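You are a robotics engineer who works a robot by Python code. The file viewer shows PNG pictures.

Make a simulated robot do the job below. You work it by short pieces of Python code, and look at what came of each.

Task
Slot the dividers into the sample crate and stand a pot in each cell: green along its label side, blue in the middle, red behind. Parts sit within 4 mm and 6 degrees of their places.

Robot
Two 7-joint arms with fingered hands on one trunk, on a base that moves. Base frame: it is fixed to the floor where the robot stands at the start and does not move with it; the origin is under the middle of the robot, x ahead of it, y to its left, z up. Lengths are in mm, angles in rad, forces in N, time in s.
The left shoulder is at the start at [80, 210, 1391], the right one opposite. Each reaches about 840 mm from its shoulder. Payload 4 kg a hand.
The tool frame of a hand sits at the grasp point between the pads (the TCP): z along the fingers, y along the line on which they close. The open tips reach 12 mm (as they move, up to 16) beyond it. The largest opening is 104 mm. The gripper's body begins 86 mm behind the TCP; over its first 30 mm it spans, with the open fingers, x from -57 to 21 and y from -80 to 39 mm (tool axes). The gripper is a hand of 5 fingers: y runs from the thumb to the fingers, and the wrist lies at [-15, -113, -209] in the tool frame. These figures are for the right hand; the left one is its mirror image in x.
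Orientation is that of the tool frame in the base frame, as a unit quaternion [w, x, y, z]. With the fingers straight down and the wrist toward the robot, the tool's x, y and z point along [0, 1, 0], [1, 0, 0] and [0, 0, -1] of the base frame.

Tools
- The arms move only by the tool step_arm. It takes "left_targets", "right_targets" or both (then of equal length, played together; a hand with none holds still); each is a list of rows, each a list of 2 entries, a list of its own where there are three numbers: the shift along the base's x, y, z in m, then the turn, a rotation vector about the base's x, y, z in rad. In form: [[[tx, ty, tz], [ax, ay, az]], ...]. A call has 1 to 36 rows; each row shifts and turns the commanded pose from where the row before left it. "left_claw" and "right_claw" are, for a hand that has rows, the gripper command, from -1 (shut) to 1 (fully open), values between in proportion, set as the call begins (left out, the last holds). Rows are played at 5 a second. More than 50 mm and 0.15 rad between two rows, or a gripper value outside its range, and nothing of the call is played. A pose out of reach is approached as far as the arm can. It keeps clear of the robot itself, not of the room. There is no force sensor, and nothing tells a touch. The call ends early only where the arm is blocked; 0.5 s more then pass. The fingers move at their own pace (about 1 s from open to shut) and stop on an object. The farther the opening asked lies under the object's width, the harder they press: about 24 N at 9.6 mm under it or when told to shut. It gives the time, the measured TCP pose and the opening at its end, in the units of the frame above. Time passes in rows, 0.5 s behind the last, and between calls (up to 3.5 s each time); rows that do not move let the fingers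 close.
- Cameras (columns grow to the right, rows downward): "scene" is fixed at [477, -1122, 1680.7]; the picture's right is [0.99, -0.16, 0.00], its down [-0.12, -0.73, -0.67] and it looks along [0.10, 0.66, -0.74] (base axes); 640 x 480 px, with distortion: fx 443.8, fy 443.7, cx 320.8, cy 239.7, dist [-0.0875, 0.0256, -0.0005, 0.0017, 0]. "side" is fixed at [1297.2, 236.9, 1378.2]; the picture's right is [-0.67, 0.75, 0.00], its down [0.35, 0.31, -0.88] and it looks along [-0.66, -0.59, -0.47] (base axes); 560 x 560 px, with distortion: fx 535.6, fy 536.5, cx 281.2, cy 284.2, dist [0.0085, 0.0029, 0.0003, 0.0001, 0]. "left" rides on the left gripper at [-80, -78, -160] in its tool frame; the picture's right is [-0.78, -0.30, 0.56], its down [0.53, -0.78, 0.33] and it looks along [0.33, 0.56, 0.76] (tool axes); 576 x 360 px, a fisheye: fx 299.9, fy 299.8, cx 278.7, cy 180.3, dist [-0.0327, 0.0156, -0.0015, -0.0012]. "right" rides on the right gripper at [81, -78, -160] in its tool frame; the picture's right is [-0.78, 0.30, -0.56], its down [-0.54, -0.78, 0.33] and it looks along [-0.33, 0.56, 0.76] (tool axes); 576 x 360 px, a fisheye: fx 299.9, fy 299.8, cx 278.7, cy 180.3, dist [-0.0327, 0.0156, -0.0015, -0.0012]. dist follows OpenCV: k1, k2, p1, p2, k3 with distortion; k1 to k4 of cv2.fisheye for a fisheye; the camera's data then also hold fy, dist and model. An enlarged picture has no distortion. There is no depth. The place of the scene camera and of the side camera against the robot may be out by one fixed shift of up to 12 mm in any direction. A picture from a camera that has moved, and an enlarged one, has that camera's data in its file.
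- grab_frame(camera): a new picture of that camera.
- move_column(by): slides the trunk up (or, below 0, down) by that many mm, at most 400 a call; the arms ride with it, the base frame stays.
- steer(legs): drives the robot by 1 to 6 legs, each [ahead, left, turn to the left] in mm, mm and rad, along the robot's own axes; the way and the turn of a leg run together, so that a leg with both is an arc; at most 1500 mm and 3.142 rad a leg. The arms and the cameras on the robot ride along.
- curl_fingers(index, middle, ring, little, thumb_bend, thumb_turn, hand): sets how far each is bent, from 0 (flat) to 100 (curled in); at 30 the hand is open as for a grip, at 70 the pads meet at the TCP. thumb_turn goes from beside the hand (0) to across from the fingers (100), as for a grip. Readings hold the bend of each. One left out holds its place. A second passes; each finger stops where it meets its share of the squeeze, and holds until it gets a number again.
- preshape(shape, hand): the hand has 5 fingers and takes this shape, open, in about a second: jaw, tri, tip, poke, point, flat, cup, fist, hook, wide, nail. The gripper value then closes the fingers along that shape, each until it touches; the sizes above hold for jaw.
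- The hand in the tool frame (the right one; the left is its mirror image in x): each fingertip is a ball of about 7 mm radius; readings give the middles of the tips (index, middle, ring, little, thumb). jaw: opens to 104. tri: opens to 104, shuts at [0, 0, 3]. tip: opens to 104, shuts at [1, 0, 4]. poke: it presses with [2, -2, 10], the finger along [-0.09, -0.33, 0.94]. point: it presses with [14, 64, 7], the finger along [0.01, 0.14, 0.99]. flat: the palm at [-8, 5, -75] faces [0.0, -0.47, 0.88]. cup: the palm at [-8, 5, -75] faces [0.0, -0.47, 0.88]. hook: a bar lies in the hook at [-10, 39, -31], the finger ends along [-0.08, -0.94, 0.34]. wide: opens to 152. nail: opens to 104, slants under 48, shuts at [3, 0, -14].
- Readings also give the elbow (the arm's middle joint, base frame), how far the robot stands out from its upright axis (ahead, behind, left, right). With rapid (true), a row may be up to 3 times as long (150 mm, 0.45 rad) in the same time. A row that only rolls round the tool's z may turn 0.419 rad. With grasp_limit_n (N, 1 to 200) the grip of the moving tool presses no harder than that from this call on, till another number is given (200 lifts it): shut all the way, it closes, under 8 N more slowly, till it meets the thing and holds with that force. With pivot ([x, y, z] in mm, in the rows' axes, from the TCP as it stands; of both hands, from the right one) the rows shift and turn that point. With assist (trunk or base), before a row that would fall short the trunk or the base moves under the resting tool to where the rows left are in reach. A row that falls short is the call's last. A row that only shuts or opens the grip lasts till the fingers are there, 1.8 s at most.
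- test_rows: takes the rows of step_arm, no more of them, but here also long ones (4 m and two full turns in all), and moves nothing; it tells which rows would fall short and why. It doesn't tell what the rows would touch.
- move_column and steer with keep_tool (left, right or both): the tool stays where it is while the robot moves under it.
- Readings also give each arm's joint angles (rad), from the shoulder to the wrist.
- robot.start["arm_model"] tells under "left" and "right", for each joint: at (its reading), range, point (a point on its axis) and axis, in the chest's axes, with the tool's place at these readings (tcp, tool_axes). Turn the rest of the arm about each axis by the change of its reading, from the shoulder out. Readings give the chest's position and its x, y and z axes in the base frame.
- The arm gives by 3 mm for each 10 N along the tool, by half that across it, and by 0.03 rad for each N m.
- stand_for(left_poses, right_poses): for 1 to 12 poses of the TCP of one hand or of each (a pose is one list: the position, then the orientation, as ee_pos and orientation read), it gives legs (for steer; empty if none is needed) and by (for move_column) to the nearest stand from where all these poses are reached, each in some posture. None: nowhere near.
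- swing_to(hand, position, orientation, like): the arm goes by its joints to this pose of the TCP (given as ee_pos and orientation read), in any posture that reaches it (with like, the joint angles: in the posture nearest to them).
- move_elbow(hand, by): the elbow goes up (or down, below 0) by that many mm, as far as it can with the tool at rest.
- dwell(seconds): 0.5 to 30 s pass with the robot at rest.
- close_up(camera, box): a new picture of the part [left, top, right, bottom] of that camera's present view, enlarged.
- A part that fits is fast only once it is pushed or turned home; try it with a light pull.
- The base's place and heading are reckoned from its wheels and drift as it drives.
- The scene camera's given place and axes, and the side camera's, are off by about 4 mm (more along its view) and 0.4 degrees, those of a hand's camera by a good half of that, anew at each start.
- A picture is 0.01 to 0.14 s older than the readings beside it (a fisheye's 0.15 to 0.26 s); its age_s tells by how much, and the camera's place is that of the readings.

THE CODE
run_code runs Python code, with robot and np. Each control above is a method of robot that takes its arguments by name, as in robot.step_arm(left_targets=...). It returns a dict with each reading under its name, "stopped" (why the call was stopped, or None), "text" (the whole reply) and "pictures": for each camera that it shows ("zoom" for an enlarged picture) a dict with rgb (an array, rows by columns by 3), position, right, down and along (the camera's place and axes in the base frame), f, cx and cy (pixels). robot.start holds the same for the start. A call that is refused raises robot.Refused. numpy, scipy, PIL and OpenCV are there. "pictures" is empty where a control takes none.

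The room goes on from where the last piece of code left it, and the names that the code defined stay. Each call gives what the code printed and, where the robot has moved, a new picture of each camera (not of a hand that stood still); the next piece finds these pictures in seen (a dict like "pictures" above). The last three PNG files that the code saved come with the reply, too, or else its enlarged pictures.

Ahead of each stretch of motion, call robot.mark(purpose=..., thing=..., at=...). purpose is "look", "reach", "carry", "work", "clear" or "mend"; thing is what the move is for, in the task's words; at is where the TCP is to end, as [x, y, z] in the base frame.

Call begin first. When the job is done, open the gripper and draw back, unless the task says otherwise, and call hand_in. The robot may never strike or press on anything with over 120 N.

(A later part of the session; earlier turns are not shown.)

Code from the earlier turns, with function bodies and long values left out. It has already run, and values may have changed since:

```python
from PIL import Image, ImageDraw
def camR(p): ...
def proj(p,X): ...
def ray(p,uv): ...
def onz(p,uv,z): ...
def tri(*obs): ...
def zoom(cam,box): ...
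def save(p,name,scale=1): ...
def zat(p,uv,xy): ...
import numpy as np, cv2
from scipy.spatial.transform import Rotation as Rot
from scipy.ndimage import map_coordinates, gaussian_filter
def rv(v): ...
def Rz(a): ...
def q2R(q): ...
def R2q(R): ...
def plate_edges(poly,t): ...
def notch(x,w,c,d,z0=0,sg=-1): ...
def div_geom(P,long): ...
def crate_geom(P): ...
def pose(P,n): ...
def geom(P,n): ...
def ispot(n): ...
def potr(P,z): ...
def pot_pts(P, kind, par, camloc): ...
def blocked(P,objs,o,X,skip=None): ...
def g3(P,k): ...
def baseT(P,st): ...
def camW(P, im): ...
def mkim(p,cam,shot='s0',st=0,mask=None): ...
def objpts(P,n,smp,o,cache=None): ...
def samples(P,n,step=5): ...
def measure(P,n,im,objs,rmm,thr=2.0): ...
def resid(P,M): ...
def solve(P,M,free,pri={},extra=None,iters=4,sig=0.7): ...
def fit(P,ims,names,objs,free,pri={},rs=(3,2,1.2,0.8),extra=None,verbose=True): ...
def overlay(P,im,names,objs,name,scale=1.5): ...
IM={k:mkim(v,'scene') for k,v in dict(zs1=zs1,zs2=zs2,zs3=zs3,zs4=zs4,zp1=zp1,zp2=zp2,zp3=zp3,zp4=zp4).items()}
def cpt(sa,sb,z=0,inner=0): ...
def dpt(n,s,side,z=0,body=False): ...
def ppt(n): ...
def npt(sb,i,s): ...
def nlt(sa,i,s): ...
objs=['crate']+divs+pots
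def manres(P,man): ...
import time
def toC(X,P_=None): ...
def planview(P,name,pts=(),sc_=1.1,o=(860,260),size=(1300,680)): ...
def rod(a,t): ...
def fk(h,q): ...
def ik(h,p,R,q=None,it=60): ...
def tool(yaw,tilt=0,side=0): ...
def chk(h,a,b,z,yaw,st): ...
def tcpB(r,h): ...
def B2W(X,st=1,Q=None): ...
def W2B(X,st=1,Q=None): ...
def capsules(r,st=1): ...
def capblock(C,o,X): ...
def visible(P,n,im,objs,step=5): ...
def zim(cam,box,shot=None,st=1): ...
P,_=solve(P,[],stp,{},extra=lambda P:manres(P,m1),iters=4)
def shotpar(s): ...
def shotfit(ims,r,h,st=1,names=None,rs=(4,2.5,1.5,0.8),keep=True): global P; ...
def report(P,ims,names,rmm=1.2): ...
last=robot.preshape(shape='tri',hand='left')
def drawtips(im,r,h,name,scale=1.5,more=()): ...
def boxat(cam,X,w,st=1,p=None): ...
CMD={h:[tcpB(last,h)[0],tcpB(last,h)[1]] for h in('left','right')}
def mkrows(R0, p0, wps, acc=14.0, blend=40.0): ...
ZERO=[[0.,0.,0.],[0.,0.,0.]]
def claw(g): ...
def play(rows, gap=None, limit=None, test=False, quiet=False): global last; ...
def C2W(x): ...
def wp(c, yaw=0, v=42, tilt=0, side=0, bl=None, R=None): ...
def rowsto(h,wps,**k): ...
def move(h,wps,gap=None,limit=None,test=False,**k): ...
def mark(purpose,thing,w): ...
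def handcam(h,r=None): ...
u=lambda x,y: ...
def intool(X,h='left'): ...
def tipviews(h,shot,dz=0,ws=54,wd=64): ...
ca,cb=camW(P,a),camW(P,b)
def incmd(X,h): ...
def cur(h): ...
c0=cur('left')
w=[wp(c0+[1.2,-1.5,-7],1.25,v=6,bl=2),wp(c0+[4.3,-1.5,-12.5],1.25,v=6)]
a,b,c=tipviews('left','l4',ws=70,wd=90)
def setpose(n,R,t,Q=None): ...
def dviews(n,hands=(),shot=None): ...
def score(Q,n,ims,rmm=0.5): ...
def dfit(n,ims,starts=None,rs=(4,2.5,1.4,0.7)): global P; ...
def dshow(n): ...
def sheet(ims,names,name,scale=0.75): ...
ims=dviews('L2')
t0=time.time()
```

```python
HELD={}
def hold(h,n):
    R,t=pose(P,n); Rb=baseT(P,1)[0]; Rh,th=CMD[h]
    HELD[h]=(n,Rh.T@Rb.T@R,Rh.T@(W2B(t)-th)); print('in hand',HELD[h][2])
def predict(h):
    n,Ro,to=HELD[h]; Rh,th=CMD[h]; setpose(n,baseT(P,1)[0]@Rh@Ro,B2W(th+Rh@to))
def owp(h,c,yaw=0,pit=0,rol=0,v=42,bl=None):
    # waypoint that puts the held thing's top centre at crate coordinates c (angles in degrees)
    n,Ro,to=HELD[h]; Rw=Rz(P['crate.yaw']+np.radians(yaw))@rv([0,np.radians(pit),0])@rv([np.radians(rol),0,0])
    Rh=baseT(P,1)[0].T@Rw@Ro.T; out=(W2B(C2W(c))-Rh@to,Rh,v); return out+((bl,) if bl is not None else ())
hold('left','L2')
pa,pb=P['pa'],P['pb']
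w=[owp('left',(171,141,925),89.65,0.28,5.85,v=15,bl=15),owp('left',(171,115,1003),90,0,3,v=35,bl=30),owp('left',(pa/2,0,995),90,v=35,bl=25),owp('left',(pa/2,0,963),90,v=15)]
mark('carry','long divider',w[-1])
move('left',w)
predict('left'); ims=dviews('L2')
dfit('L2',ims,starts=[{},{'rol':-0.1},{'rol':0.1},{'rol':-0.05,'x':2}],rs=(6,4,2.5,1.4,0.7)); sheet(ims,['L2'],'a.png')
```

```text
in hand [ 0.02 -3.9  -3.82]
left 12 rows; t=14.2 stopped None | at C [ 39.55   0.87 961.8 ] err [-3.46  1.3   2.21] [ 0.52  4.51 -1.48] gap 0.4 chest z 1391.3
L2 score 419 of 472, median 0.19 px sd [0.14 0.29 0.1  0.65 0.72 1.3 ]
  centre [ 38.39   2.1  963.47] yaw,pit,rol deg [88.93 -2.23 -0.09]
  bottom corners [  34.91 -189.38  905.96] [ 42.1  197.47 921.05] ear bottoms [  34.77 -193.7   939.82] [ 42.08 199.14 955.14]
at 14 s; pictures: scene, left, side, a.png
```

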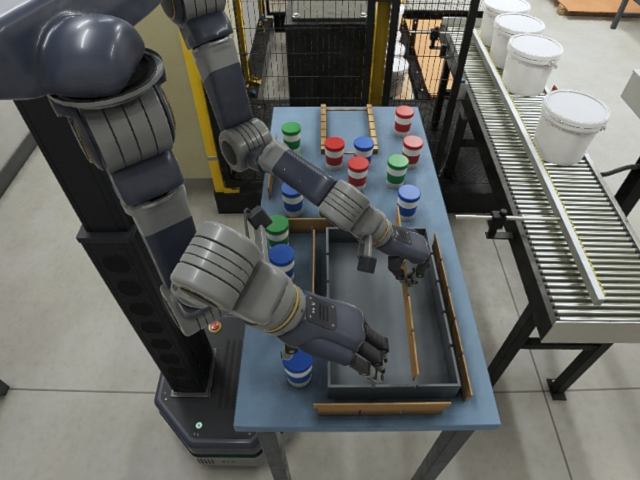

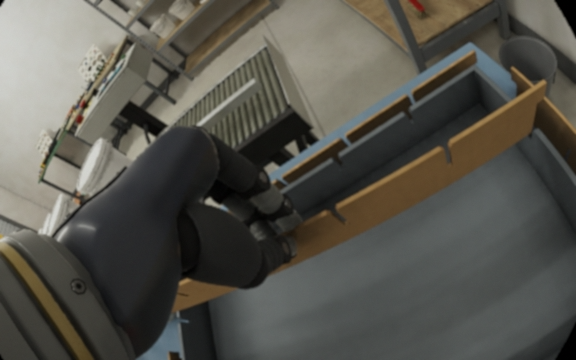

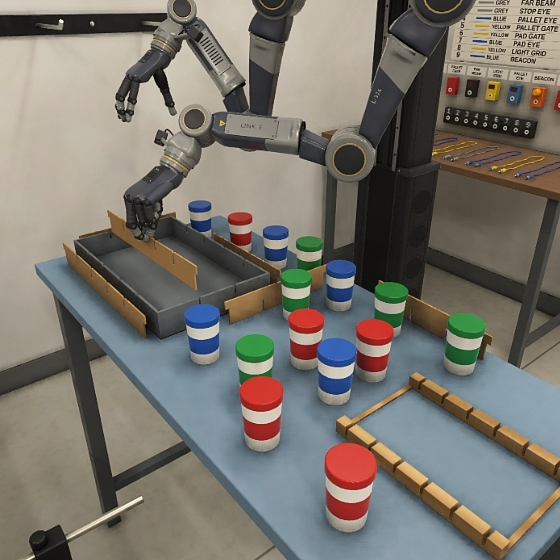

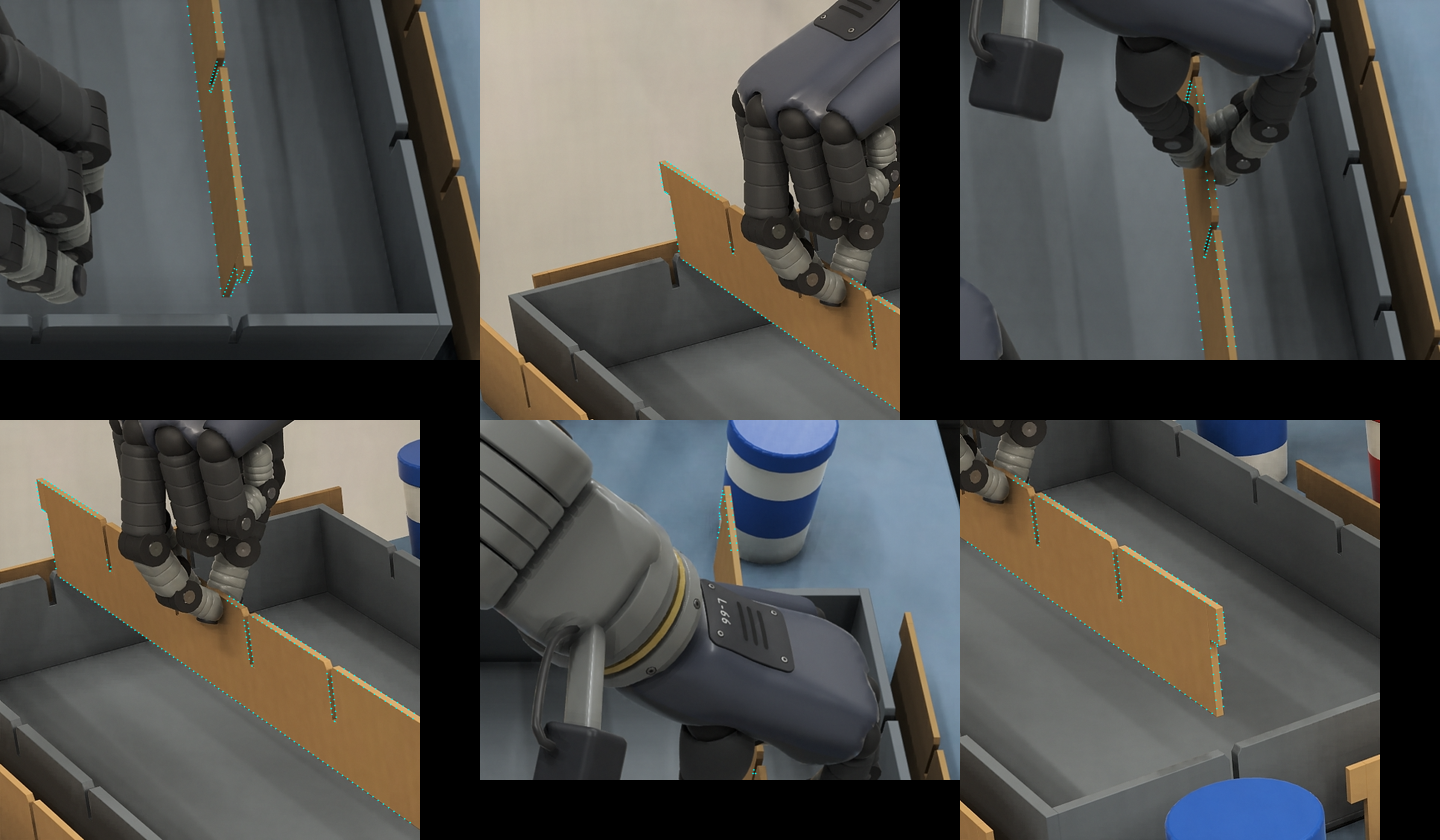

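```python
hold('left','L2')
w=[owp('left',(pa/2,-0.6,953.8),90,-1,0,v=5)]
mark('carry','long divider',w[-1])
move('left',w)
predict('left'); ims=dviews('L2')
dfit('L2',ims,starts=[{}],rs=(3,2,1.2,0.7))
def endviews(n):
    R,t=pose(P,n); L=P[n[0]+'len']/2; out=[]
    for s in (-1,1):
        X=t+R@[s*(L-10),0,-35]
        out+= [zim('scene',boxat('scene',X,54)),zim('side',boxat('side',X,50))]
    return out
ev=endviews('L2'); sheet(ev,['L2','crate'],'a.png',1)
```

```text
in hand [ 2.13 -4.31 -4.33]
left 3 rows; t=15.2 stopped None | at C [ 41.14  -2.83 952.7 ] err [-2.59  0.15  2.74] [-3.43 -0.41 -4.25] gap 0.1 chest z 1391.0
L2 score 63 of 127, median 0.61 px sd [0.16 0.3  0.15 0.89 1.66 3.3 ]
  centre [ 38.83  -3.01 952.46] yaw,pit,rol deg [89.58 -0.78  0.22]
  bottom corners [  37.22 -195.91  899.84] [ 40.05 191.26 905.09] ear bottoms [  37.33 -199.37  933.8 ] [ 40.2  193.79 939.13]
at 15 s; pictures: scene, left, side, a.png
```

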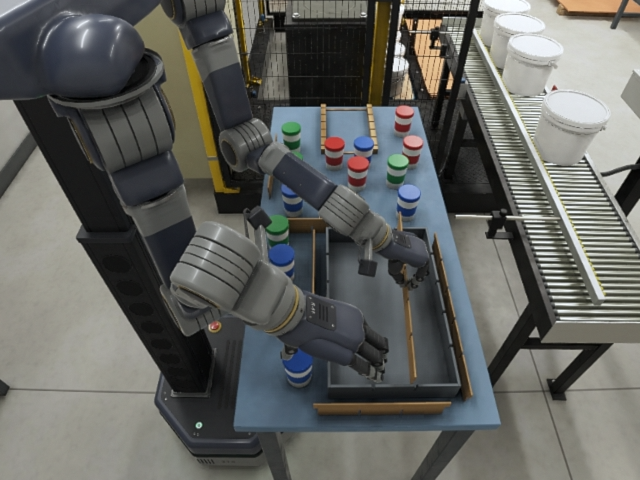

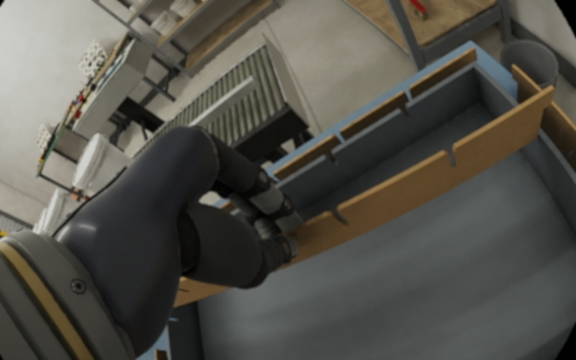

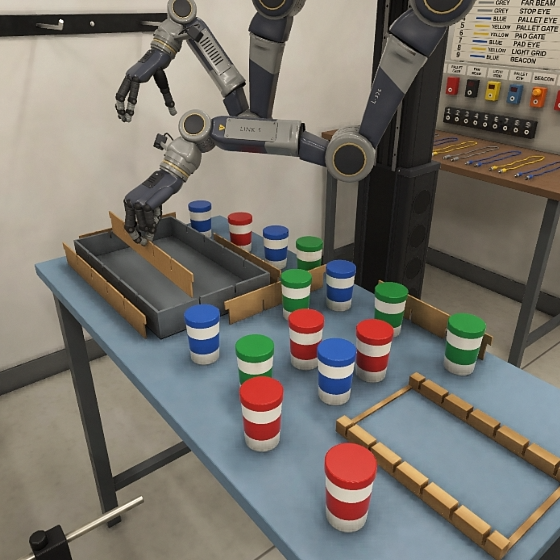

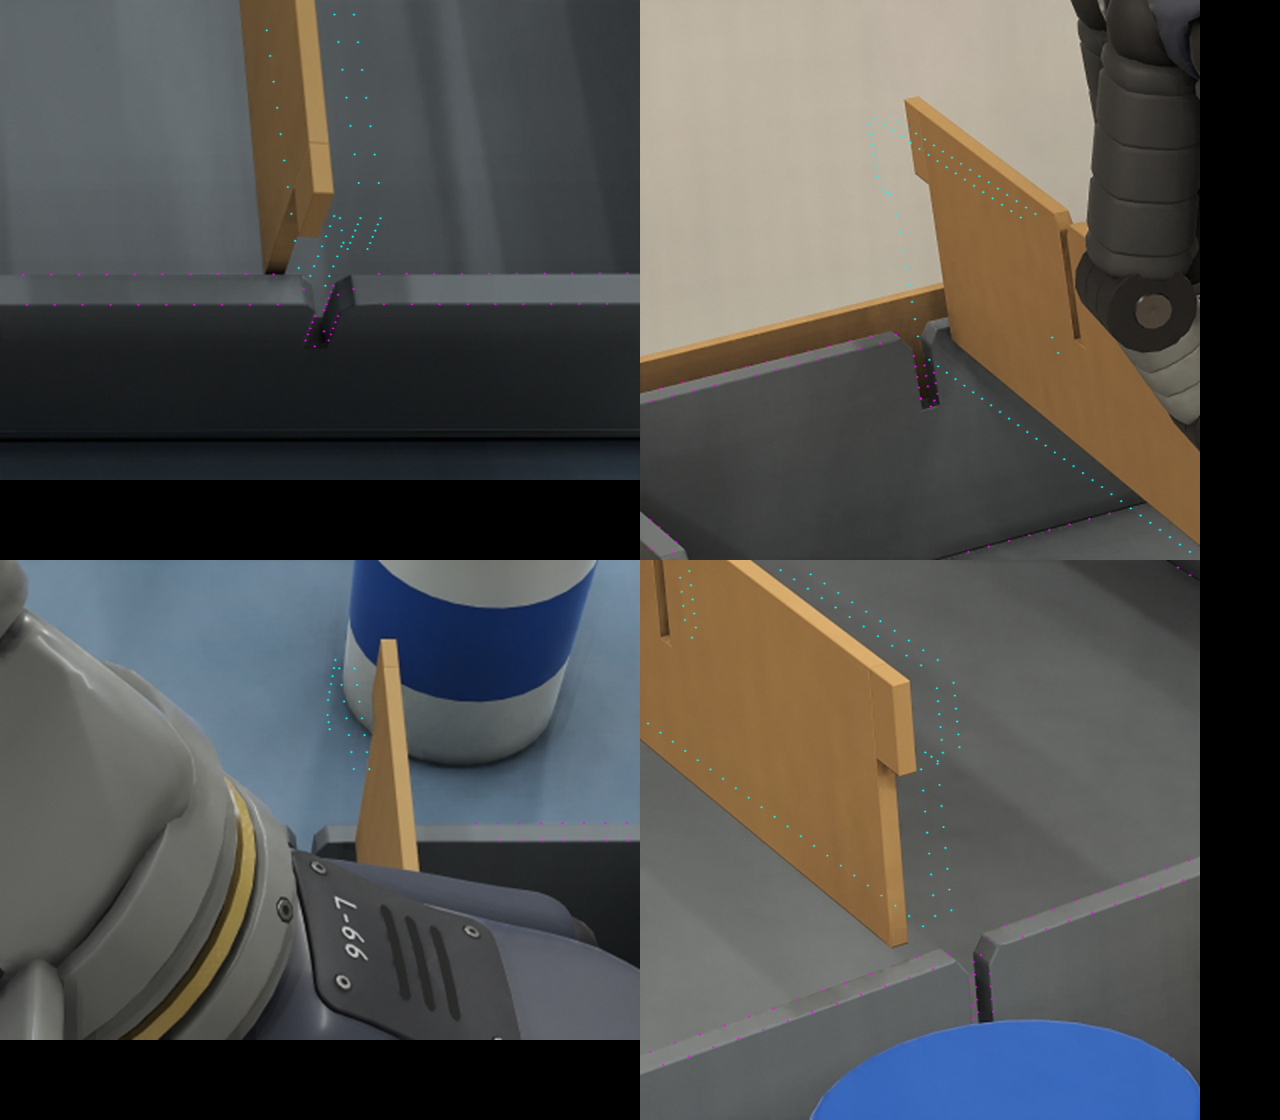

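```python
predict('left')
dfit('L2',ims+ev,starts=[{'yaw':-0.04},{'yaw':-0.03},{'yaw':-0.05,'pit':-0.01}],rs=(6,4,2.5,1.4,0.7))
print(last['left_fingertips'],last['left_bend'])
g=robot.grab_frame(camera='left'); print(g['clock'],g['left_fingertips'],g['left_finger_gap'])
ims2=dviews('L2'); dfit('L2',ims2,rs=(3,2,1.2,0.7))
a,b,c=tipviews('left','l5',ws=54,wd=60)
save(a['p'],'a.png',1.3); save(b['p'],'b.png',1.3); save(c['p'],'c.png',1.3)
```

```text
L2 score 658 of 770, median 0.19 px sd [0.04 0.08 0.04 0.11 0.24 0.82]
  centre [ 39.48  -1.17 954.23] yaw,pit,rol deg [87.32 -0.74 -0.67]
  bottom corners [  31.02 -193.93  901.74] [ 49.16 192.82 906.73] ear bottoms [  30.46 -197.35  935.69] [ 48.88 195.4  940.77]
[[-6.2, 5.5, 4.4], [6.1, 6.4, 3.7], [25.0, -3.7, -66.0], [36.4, -6.0, -71.3], [1.9, -5.4, 1.5]] [71.0, 70.0, 100.0, 100.0, 70.0, 100.0]
Traceback (most recent call last):
  File "code32", line 5, in <module>
    g=robot.grab_frame(camera='left'); print(g['clock'],g['left_fingertips'],g['left_finger_gap'])
                                             ~^^^^^^^^^
KeyError: 'clock'
at 15 s; pictures: none, as the robot has not moved
```

```python
print(g.keys(), g['text'])
ims2=dviews('L2'); dfit('L2',ims2,rs=(3,2,1.2,0.7))
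a,b,c=tipviews('left','l5',ws=54,wd=60)
save(a['p'],'a.png',1.3); save(b['p'],'b.png',1.3); save(c['p'],'c.png',1.3)
print(open('now.json').read()[:1500])
```

```text
dict_keys(['stopped', 'text', 'taken', 'pictures']) taken
L2 score 524 of 595, median 0.18 px sd [0.06 0.12 0.06 0.19 0.4  1.12]
  centre [ 39.56  -1.04 954.32] yaw,pit,rol deg [87.31 -0.75 -0.61]
  bottom corners [  31.05 -193.78  901.79] [ 49.2  192.97 906.87] ear bottoms [  30.52 -197.21  935.75] [ 48.95 195.54 940.9 ]
{"scene": "pics/104_scene", "right": "pics/104_right", "left": "pics/104_left", "side": "pics/104_side"}
at 15 s; pictures: a.png, b.png, c.png
```

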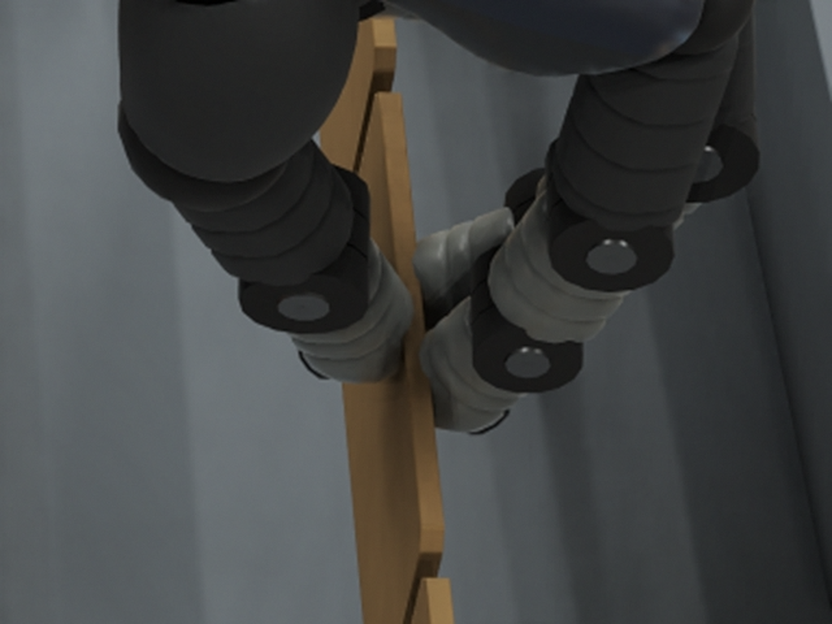

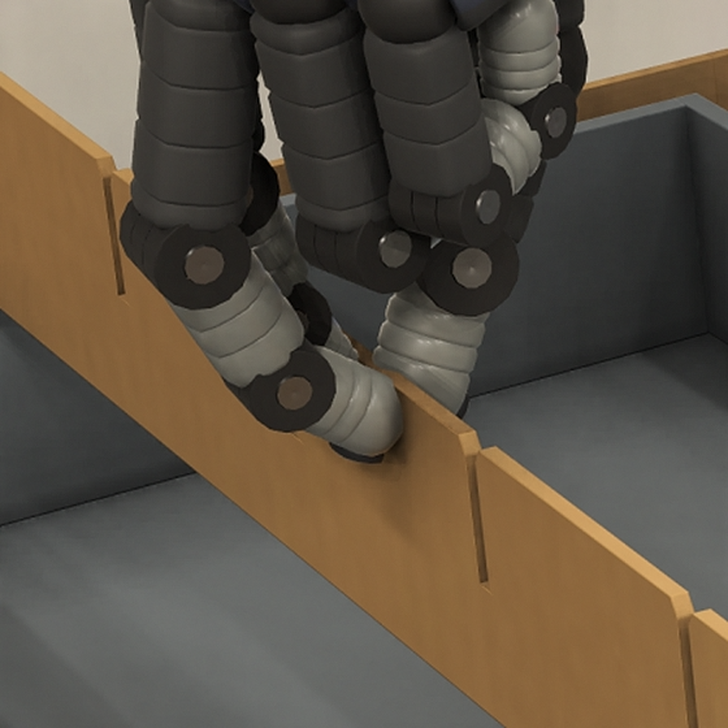

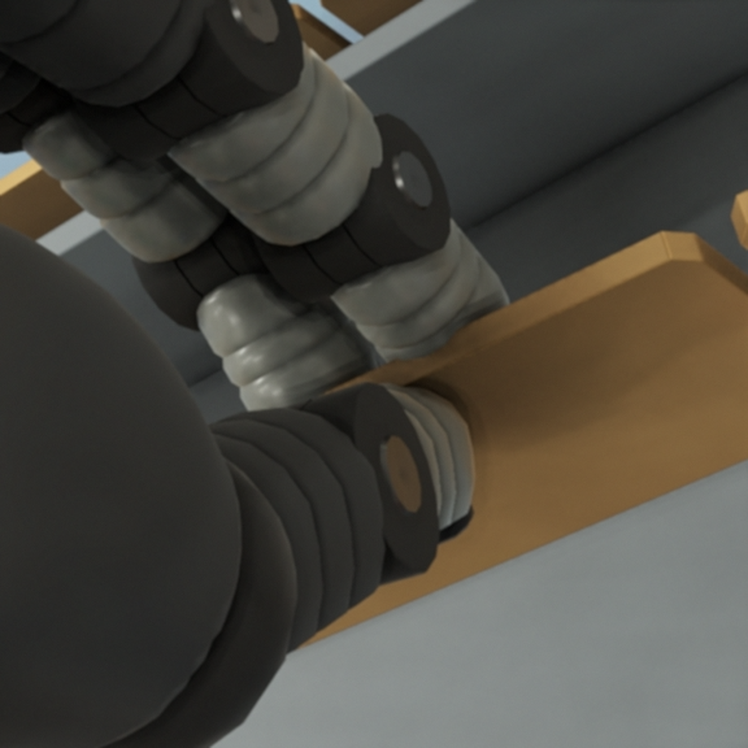

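```python
hold('left','L2')
w=[owp('left',(pa/2,-0.7,954.5),90,-0.75,0,v=6,bl=1),owp('left',(pa/2,-0.2,947),90,-0.2,0,v=4)]
mark('carry','long divider',w[-1])
move('left',w)
print(last['left_fingertips'],last['left_bend'])
predict('left'); ims=dviews('L2')
dfit('L2',ims,starts=[{},{'yaw':-0.03},{'yaw':0.03}],rs=(5,3,2,1.2,0.7))
ev=endviews('L2'); sheet(ev,['L2','crate'],'a.png',0.8)
```

```text
in hand [ 1.66 -3.63 -4.78]
left 5 rows; t=16.7 stopped None | at C [ 40.27  -2.46 944.6 ] err [-2.93 -0.43  1.99] [ 2.53  2.15 -4.81] gap 0.1 chest z 1391.0
[[-12.0, 0.7, 2.7], [4.0, 7.8, 4.0], [25.0, -3.7, -66.0], [36.4, -6.0, -71.3], [1.9, -5.4, 1.5]] [71.0, 69.0, 100.0, 100.0, 70.0, 100.0]
L2 score 18 of 41, median 0.24 px sd [0.34 0.83 0.35 2.19 8.72 6.91]
  centre [ 40.57   3.93 948.25] yaw,pit,rol deg [90.23  1.89  0.65]
  bottom corners [  40.78 -191.22  904.67] [ 39.23 195.77 891.89] ear bottoms [  41.17 -193.1   938.75] [ 39.6  199.9  925.77]
at 17 s; pictures: scene, left, side, a.png
```

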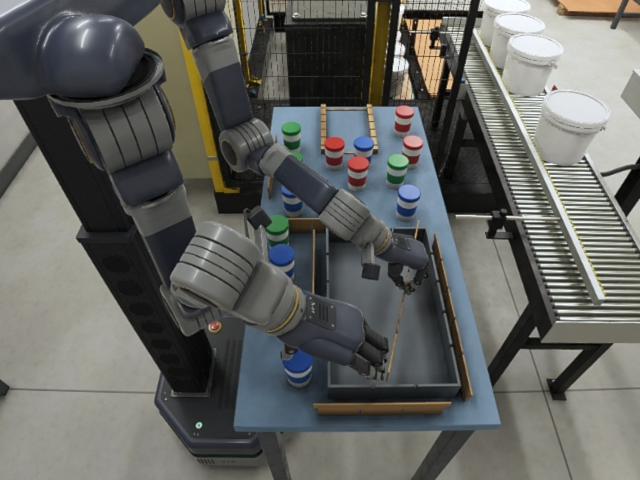

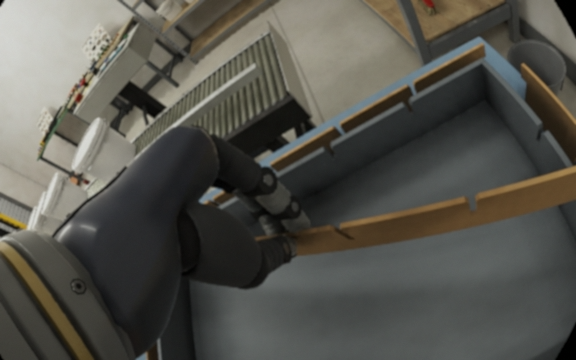

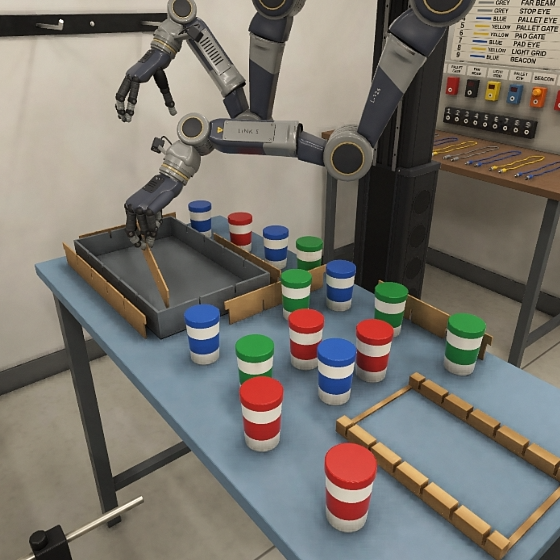

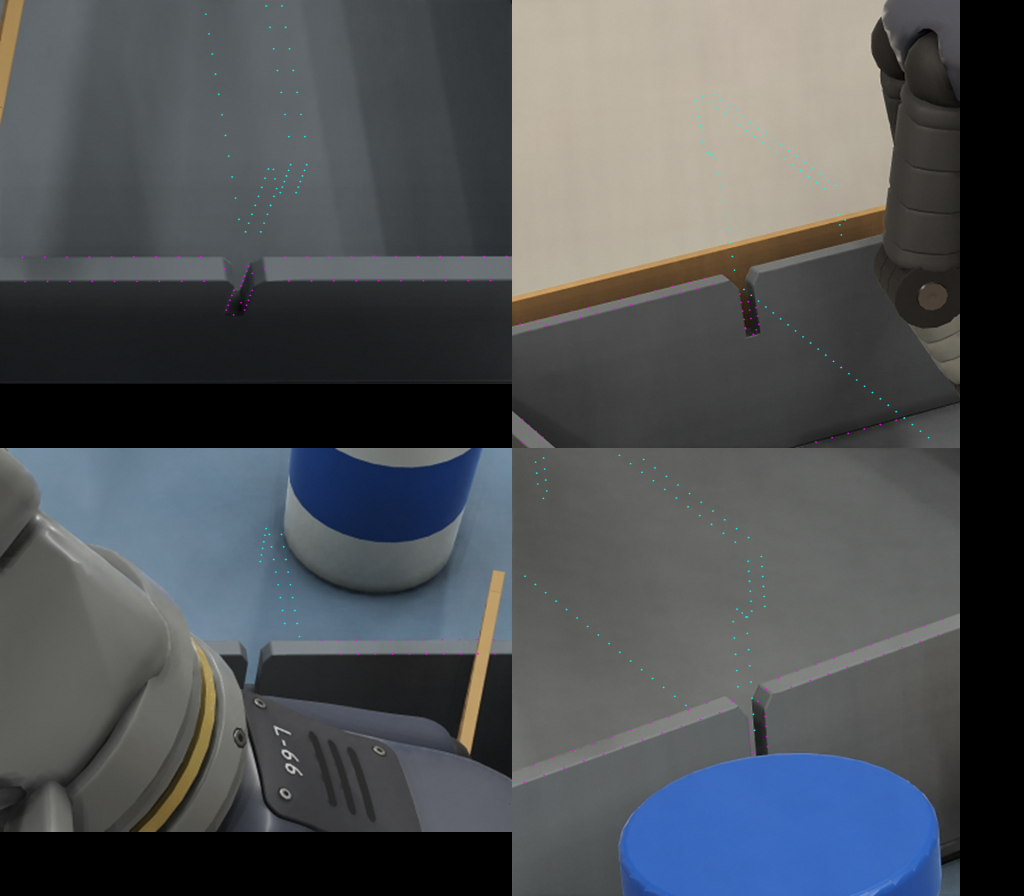

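```python
predict('left'); P['L2.yaw']-=np.radians(16)
ims=dviews('L2')
cs=camW(P,IM['sc']); e1=toC(onz(cs,(386.5,381),947)); e2=toC(onz(cs,(417.5,221.5),947)); print(e1,e2,np.degrees(np.arctan2(*(e2-e1)[[1,0]])))
P['L2.yaw']=P['crate.yaw']+np.arctan2(*(e2-e1)[[1,0]])
dfit('L2',ims,starts=[{},{'rol':-0.1},{'rol':0.1},{'pit':0.03},{'pit':-0.03}],rs=(7,5,3,2,1.2,0.7))
sheet(ims,['L2'],'s.png')
a,b,c=tipviews('left','l5',ws=54,wd=60)
drawtips(a,last,'left','a.png',1.3); drawtips(c,last,'left','c.png',1.3)
print(last['text'])
```

```text
[ -20.27 -206.76  947.  ] [ 88.29 176.81 947.  ] 74.19677730133577
L2 score 407 of 489, median 0.13 px sd [0.23 0.41 0.22 0.24 1.98 1.06]
  centre [ 39.2   -0.64 945.66] yaw,pit,rol deg [73.9   2.47 -0.5 ]
  bottom corners [ -14.63 -188.67  904.06] [ 92.67 183.01 887.36] ear bottoms [ -15.34 -190.06  938.16] [ 93.62 187.38 921.19]
clock: 16.7
left_ee_pos: [734.2, -634.3, 944.6]
left_orientation: [0.04, 0.728, 0.684, 0.02]
left_finger_gap: 0.1
left_shape: tri
left_bend: [71.0, 69.0, 100.0, 100.0, 70.0, 100.0]
left_fingertips: [[-12.0, 0.7, 2.7], [4.0, 7.8, 4.0], [25.0, -3.7, -66.0], [36.4, -6.0, -71.3], [1.9, -5.4, 1.5]]
left_joint angles: [-0.901, 0.531, 0.04, 1.044, -0.644, -1.157, 1.1]
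left_elbow: [447.2, -347.2, 1122.5]
right_ee_pos: [537.0, -855.7, 1140.4]
right_orientation: [-0.002, 0.758, 0.653, 0.0]
right_finger_gap: 103.3
right_shape: jaw
right_bend: [30.0, 30.0, 30.0, 30.0, 30.0, 97.0]
right_fingertips: [[6.3, 58.2, 2.7], [-10.5, 59.5, 4.4], [-28.1, 58.7, 0.1], [-42.8, 57.2, -19.0], [-0.2, -59.0, 1.9]]
right_joint angles: [0.963, 0.293, -0.017, 2.206, 0.576, -2.012, -0.564]
right_elbow: [343.4, -705.9, 1100.3]
left joints allow a turn about the tool's z of: [2.443, -1.047]
trunk travel left (down, up): [-766.0, 74.0]
robot x, y, heading: [267.1, -428.6, -0.159]
stands out: [537.0, 270.0, 299.0, 448.0]
chest position: [270.6, -428.3, 1391.0]
chest axes: [[0.9886, -0.1503, -0.0018], [0.1503, 0.9886, 0.0014], [0.0016, -0.0016, 1.0]]
at 17 s; pictures: s.png, a.png, c.png
```

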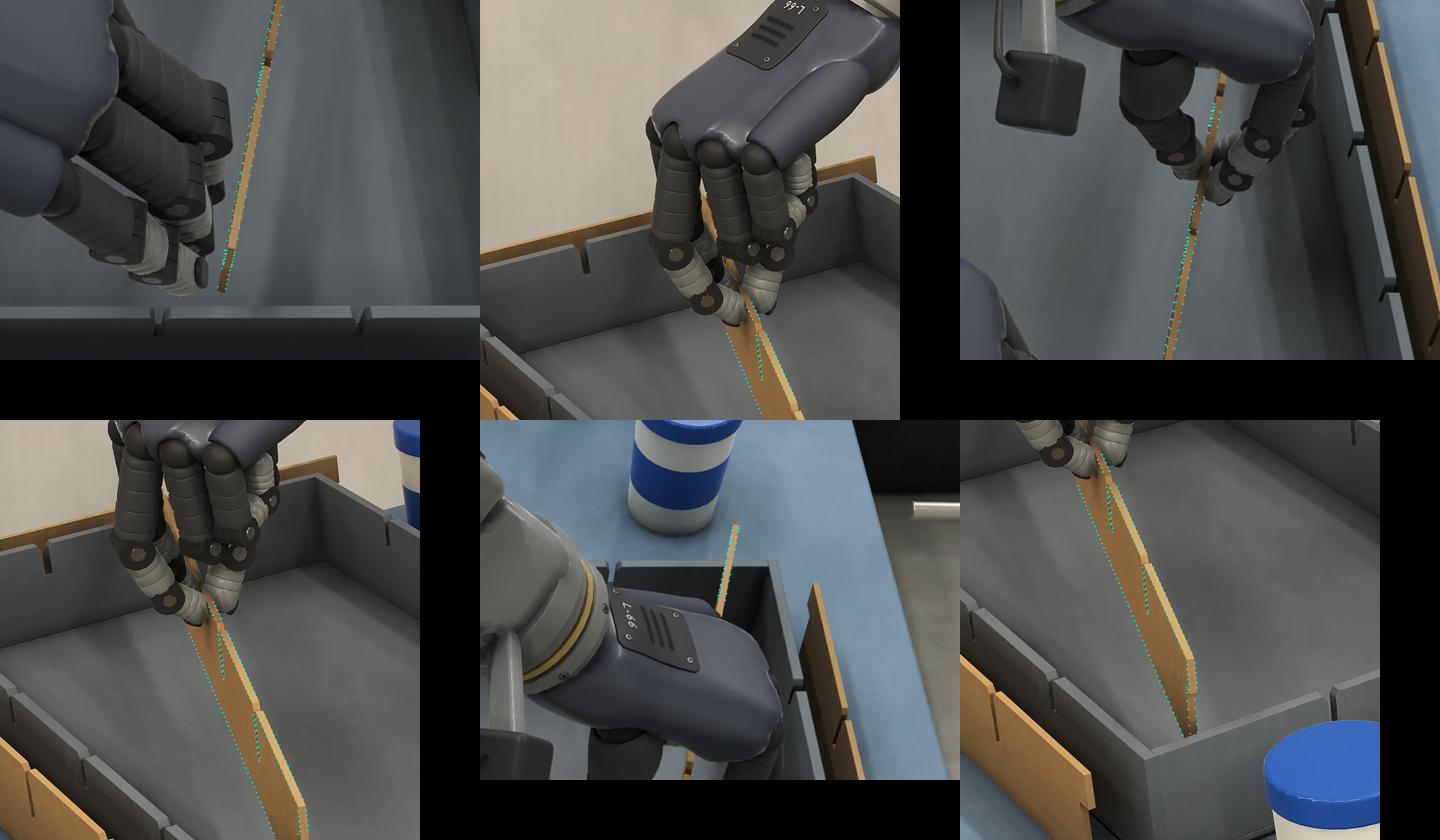

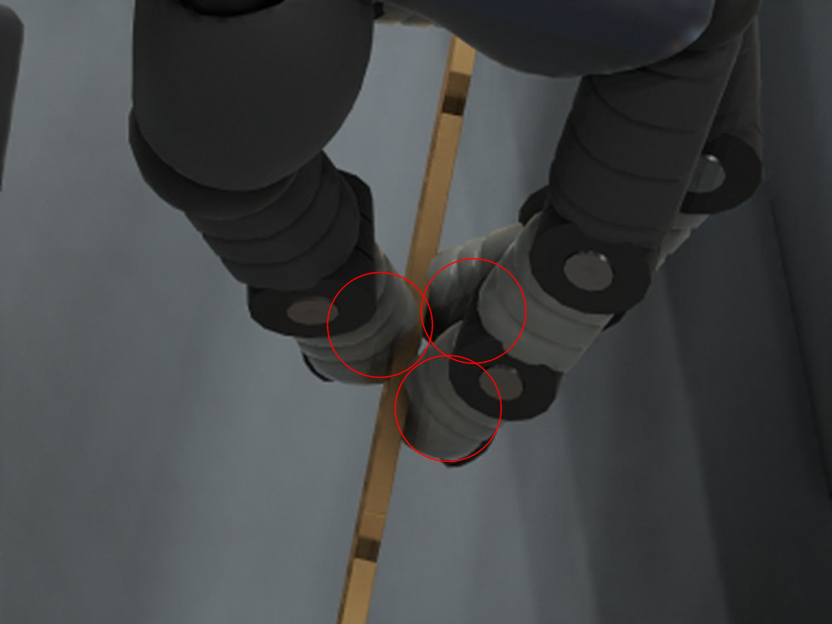

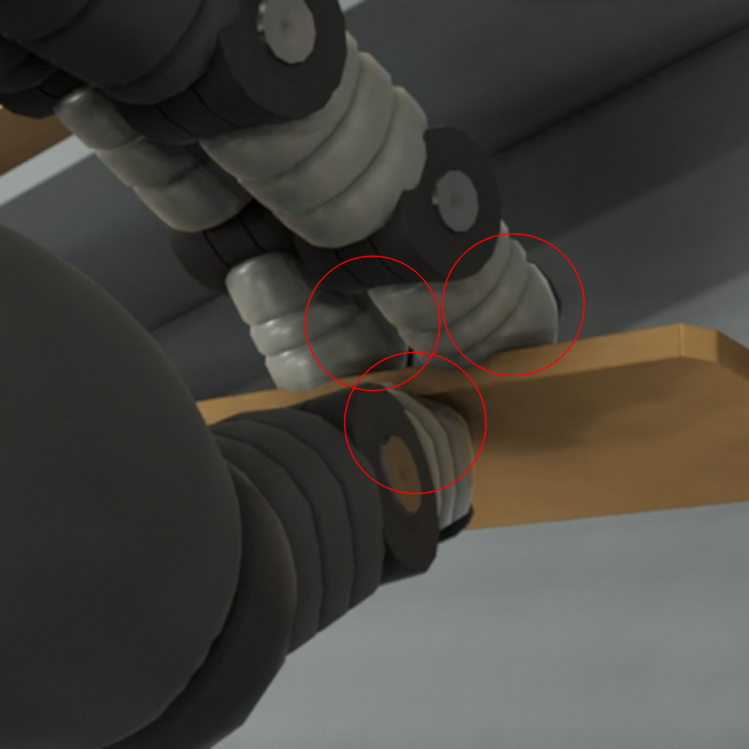

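```python
hold('left','L2')
w=[owp('left',(pa/2,0,944),73.9,0.5,0,v=3)]
mark('mend','long divider',w[-1])
play({'left':rowsto('left',w)+[ZERO]*2},limit=7)
print(last['left_fingertips'],last['left_bend'])
def orange(rgb):
    r,g,b=[rgb[...,i].astype(float) for i in range(3)]
    return (r>g*1.15)&(g>b*1.25)&(r>35)&(g>r*0.5)
def coarse(n,h,yaws,pits=(0,),rols=(0,)):
    # turn the held divider about the pinch until its face covers the most wood colour
    R0,t0=pose(P,n); ims=[zim('scene',[290,170,490,420]),zim('side',[50,170,290,360])]
    ms=[gaussian_filter(orange(im['p']['rgb']).astype(float),1.0) for im in ims]; cs=[camW(P,im) for im in ims]
    L=P[n[0]+'body']/2; G=np.array([(x,0,z) for x in np.linspace(-L+3,L-3,40) for z in (-1,-12,-25,-38,-47)]); best=[]
    for y in yaws:
        for p_ in pits:
            for r_ in rols:
                R=Rz(np.radians(y))@R0@rv([0,np.radians(p_),0])@rv([np.radians(r_),0,0]); t=t0+R0@[0,0,-5]-R@[0,0,-5]; X=G@R.T+t
                s=sum(map_coordinates(m,proj(c,X).T[::-1],order=1).mean() for m,c in zip(ms,cs)); best.append((s,y,p_,r_,R,t))
    b=max(best,key=lambda x:x[0]); print('coarse',np.round(b[:4],2)); setpose(n,b[4],b[5])
predict('left'); coarse('L2','left',np.arange(-20,25,.75),np.arange(-4,4.1,1),(-6,0,6))
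ims=dviews('L2'); dfit('L2',ims,starts=[{},{'rol':-0.07},{'rol':0.07}],rs=(5,3,2,1.2,0.7))
```

```text
in hand [ 1.23 -3.5  -3.41]
left 6 rows; t=18.4 stopped None | at C [ 39.66  -1.14 943.1 ] err [-3.15  0.19  2.18] [ 1.23 -3.46 -3.03] gap 0.1 chest z 1391.0
[[-8.3, 5.8, 4.2], [9.2, 6.2, 3.0], [25.0, -3.7, -66.0], [36.4, -6.0, -71.3], [-1.5, -8.3, 2.7]] [69.0, 71.0, 100.0, 100.0, 70.0, 100.0]
coarse [ 1.48 24.25 -3.   -6.  ]
L2 score 423 of 510, median 0.28 px sd [0.06 0.09 0.05 0.27 0.37 1.5 ]
  centre [ 39.01  -1.05 944.26] yaw,pit,rol deg [98.05 -2.3  -1.86]
  bottom corners [  67.41 -190.38  886.54] [ 13.26 192.71 902.11] ear bottoms [  66.93 -194.86  920.38] [ 11.94 194.17 936.18]
at 18 s; pictures: scene, side, 142_zoom.png, 143_zoom.png, 144_zoom.png
```

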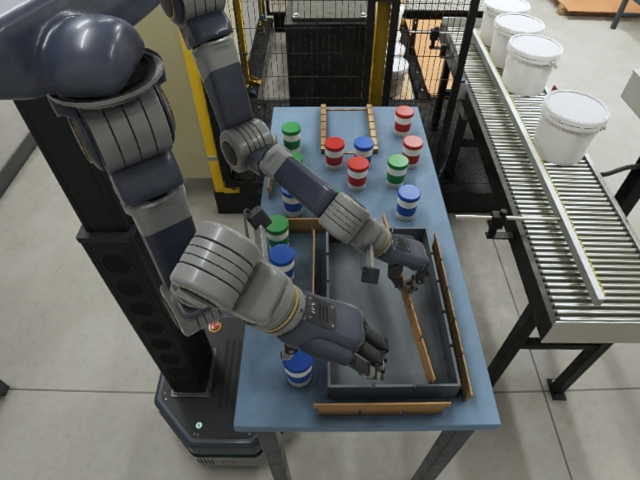

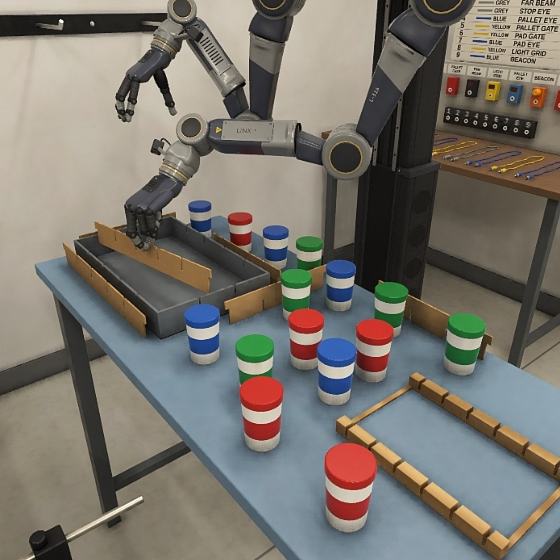

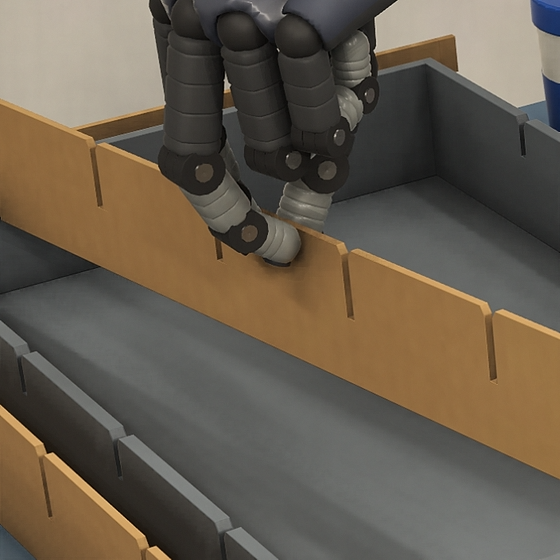

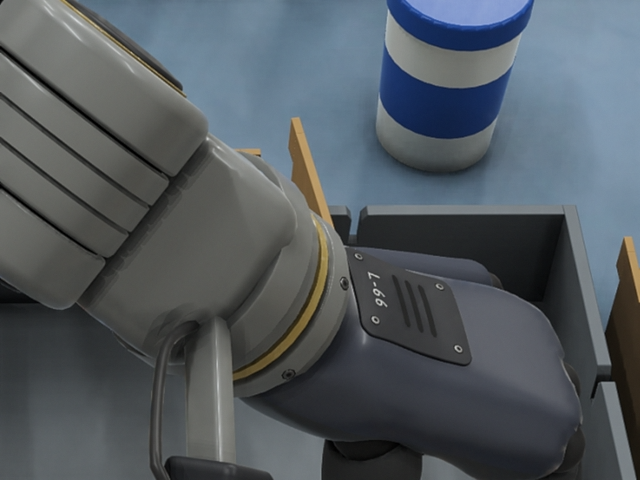

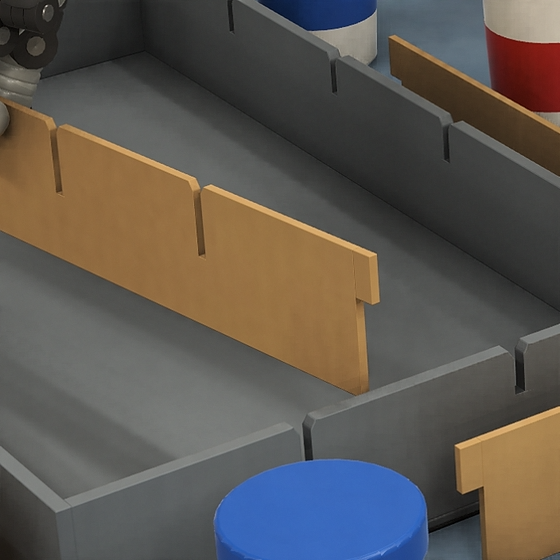

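```python
hold('left','L2')
w=[owp('left',(pa/2,0,936),90,0,0,v=9)]
mark('carry','long divider',w[-1])
move('left',w)
print(last['left_fingertips'],last['left_bend'])
predict('left'); coarse('L2','left',np.arange(-10,10,.5),np.arange(-3,3.1,1),(-5,0,5))
ims=dviews('L2'); dfit('L2',ims,starts=[{},{'rol':-0.07},{'rol':0.07}],rs=(5,3,2,1.2,0.7))
ev=endviews('L2'); sheet(ev,['L2','crate'],'a.png',0.8)
```

```text
in hand [ 0.17 -3.48 -3.68]
left 6 rows; t=19.9 stopped None | at C [ 39.59  -0.04 934.6 ] err [-2.9   0.87  2.04] [-0.84 -2.52 -1.3 ] gap 0.1 chest z 1391.0
[[-8.3, 5.8, 4.2], [9.2, 6.2, 3.0], [25.0, -3.7, -66.0], [36.4, -6.0, -71.3], [0.3, -7.8, 2.6]] [70.0, 70.0, 100.0, 100.0, 69.0, 100.0]
coarse [ 1.41 -4.5  -1.    0.  ]
L2 score 511 of 575, median 0.11 px sd [0.07 0.13 0.06 0.22 0.47 1.09]
  centre [ 38.27  -0.29 935.49] yaw,pit,rol deg [86.05 -0.45  2.07]
  bottom corners [  23.17 -192.92  884.02] [ 49.82 193.36 887.03] ear bottoms [  24.17 -196.26  917.97] [ 51.23 196.   921.03]
at 20 s; pictures: scene, left, side, a.png
```

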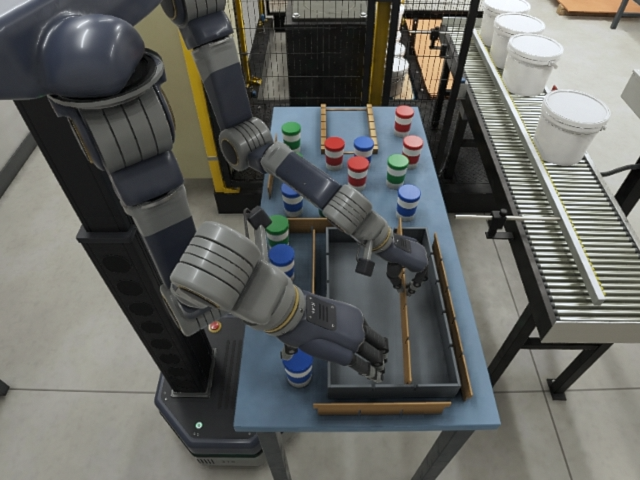

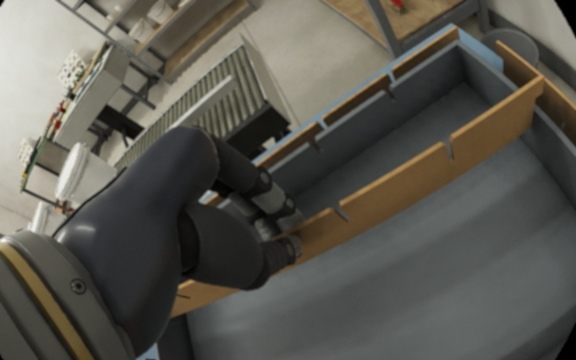

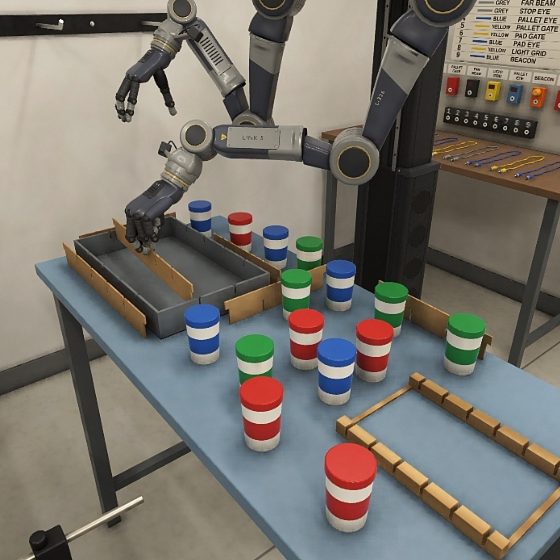

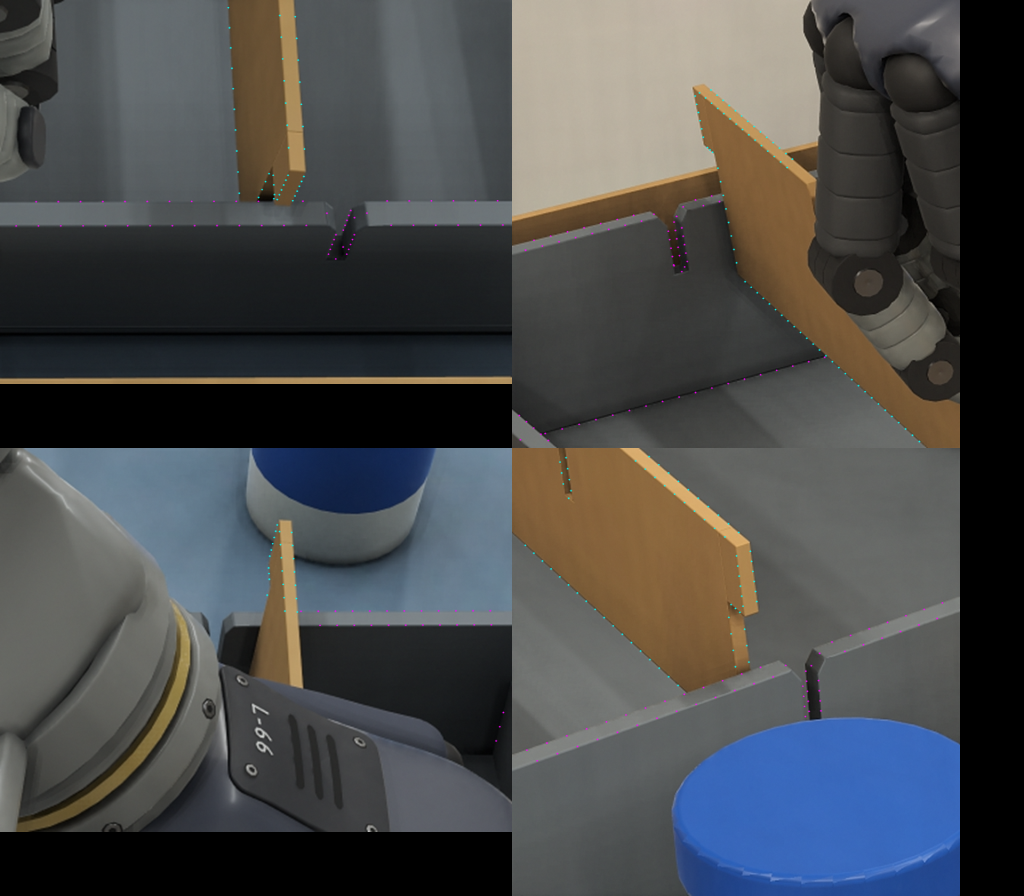

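```python
def track(n,h,co=False):
    if co: coarse(n,h,np.arange(-7,7.1,.5),np.arange(-2,2.1,1),(0,))
    ims=dviews(n); dfit(n,ims,starts=[{}],rs=(5,3,2,1.2,0.7)); return ims
for i in range(3):
    last=robot.dwell(seconds=1.0); print(last['clock'],last['left_fingertips'],last['left_bend'])
    track('L2','left',True)
```

```text
20.9 [[-8.3, 5.8, 4.2], [8.5, 7.9, 2.1], [25.0, -3.7, -66.0], [36.4, -6.0, -71.3], [0.3, -7.8, 2.6]] [70.0, 70.0, 100.0, 100.0, 70.0, 100.0]
coarse [ 1.39 -1.    0.    0.  ]
L2 score 536 of 579, median 0.09 px sd [0.07 0.13 0.07 0.2  0.49 1.06]
  centre [ 38.75  -0.29 935.68] yaw,pit,rol deg [85.05  0.1   1.6 ]
  bottom corners [  20.64 -193.13  886.02] [ 54.06 192.63 885.37] ear bottoms [  21.34 -196.15  920.01] [ 55.27 195.6  919.35]
21.9 [[-8.3, 5.8, 4.2], [8.5, 7.9, 2.1], [25.0, -3.7, -66.0], [36.4, -6.0, -71.3], [0.3, -7.8, 2.6]] [70.0, 70.0, 100.0, 100.0, 70.0, 100.0]
coarse [1.4 0.  0.  0. ]
L2 score 536 of 573, median 0.09 px sd [0.07 0.13 0.07 0.2  0.49 1.07]
  centre [ 38.86  -0.51 935.58] yaw,pit,rol deg [84.98  0.31  1.53]
  bottom corners [  20.56 -193.52  886.65] [ 54.45 192.2  884.55] ear bottoms [  21.22 -196.41  920.65] [ 55.63 195.29 918.52]
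22.9 [[-9.1, 4.3, 4.1], [8.5, 7.9, 2.1], [25.0, -3.7, -66.0], [36.4, -6.0, -71.3], [0.3, -7.8, 2.6]] [70.0, 70.0, 100.0, 100.0, 70.0, 100.0]
coarse [ 1.34 -1.5   0.    0.  ]
L2 score 542 of 577, median 0.09 px sd [0.08 0.15 0.07 0.19 0.53 1.05]
  centre [ 38.94  -0.24 935.41] yaw,pit,rol deg [83.35  0.52  0.51]
  bottom corners [  16.01 -192.94  887.17] [ 60.88 191.65 883.65] ear bottoms [  15.99 -195.65  921.2 ] [ 61.56 194.9  917.62]
at 23 s; pictures: scene, side, 184_zoom.png, 185_zoom.png, 186_zoom.png
```

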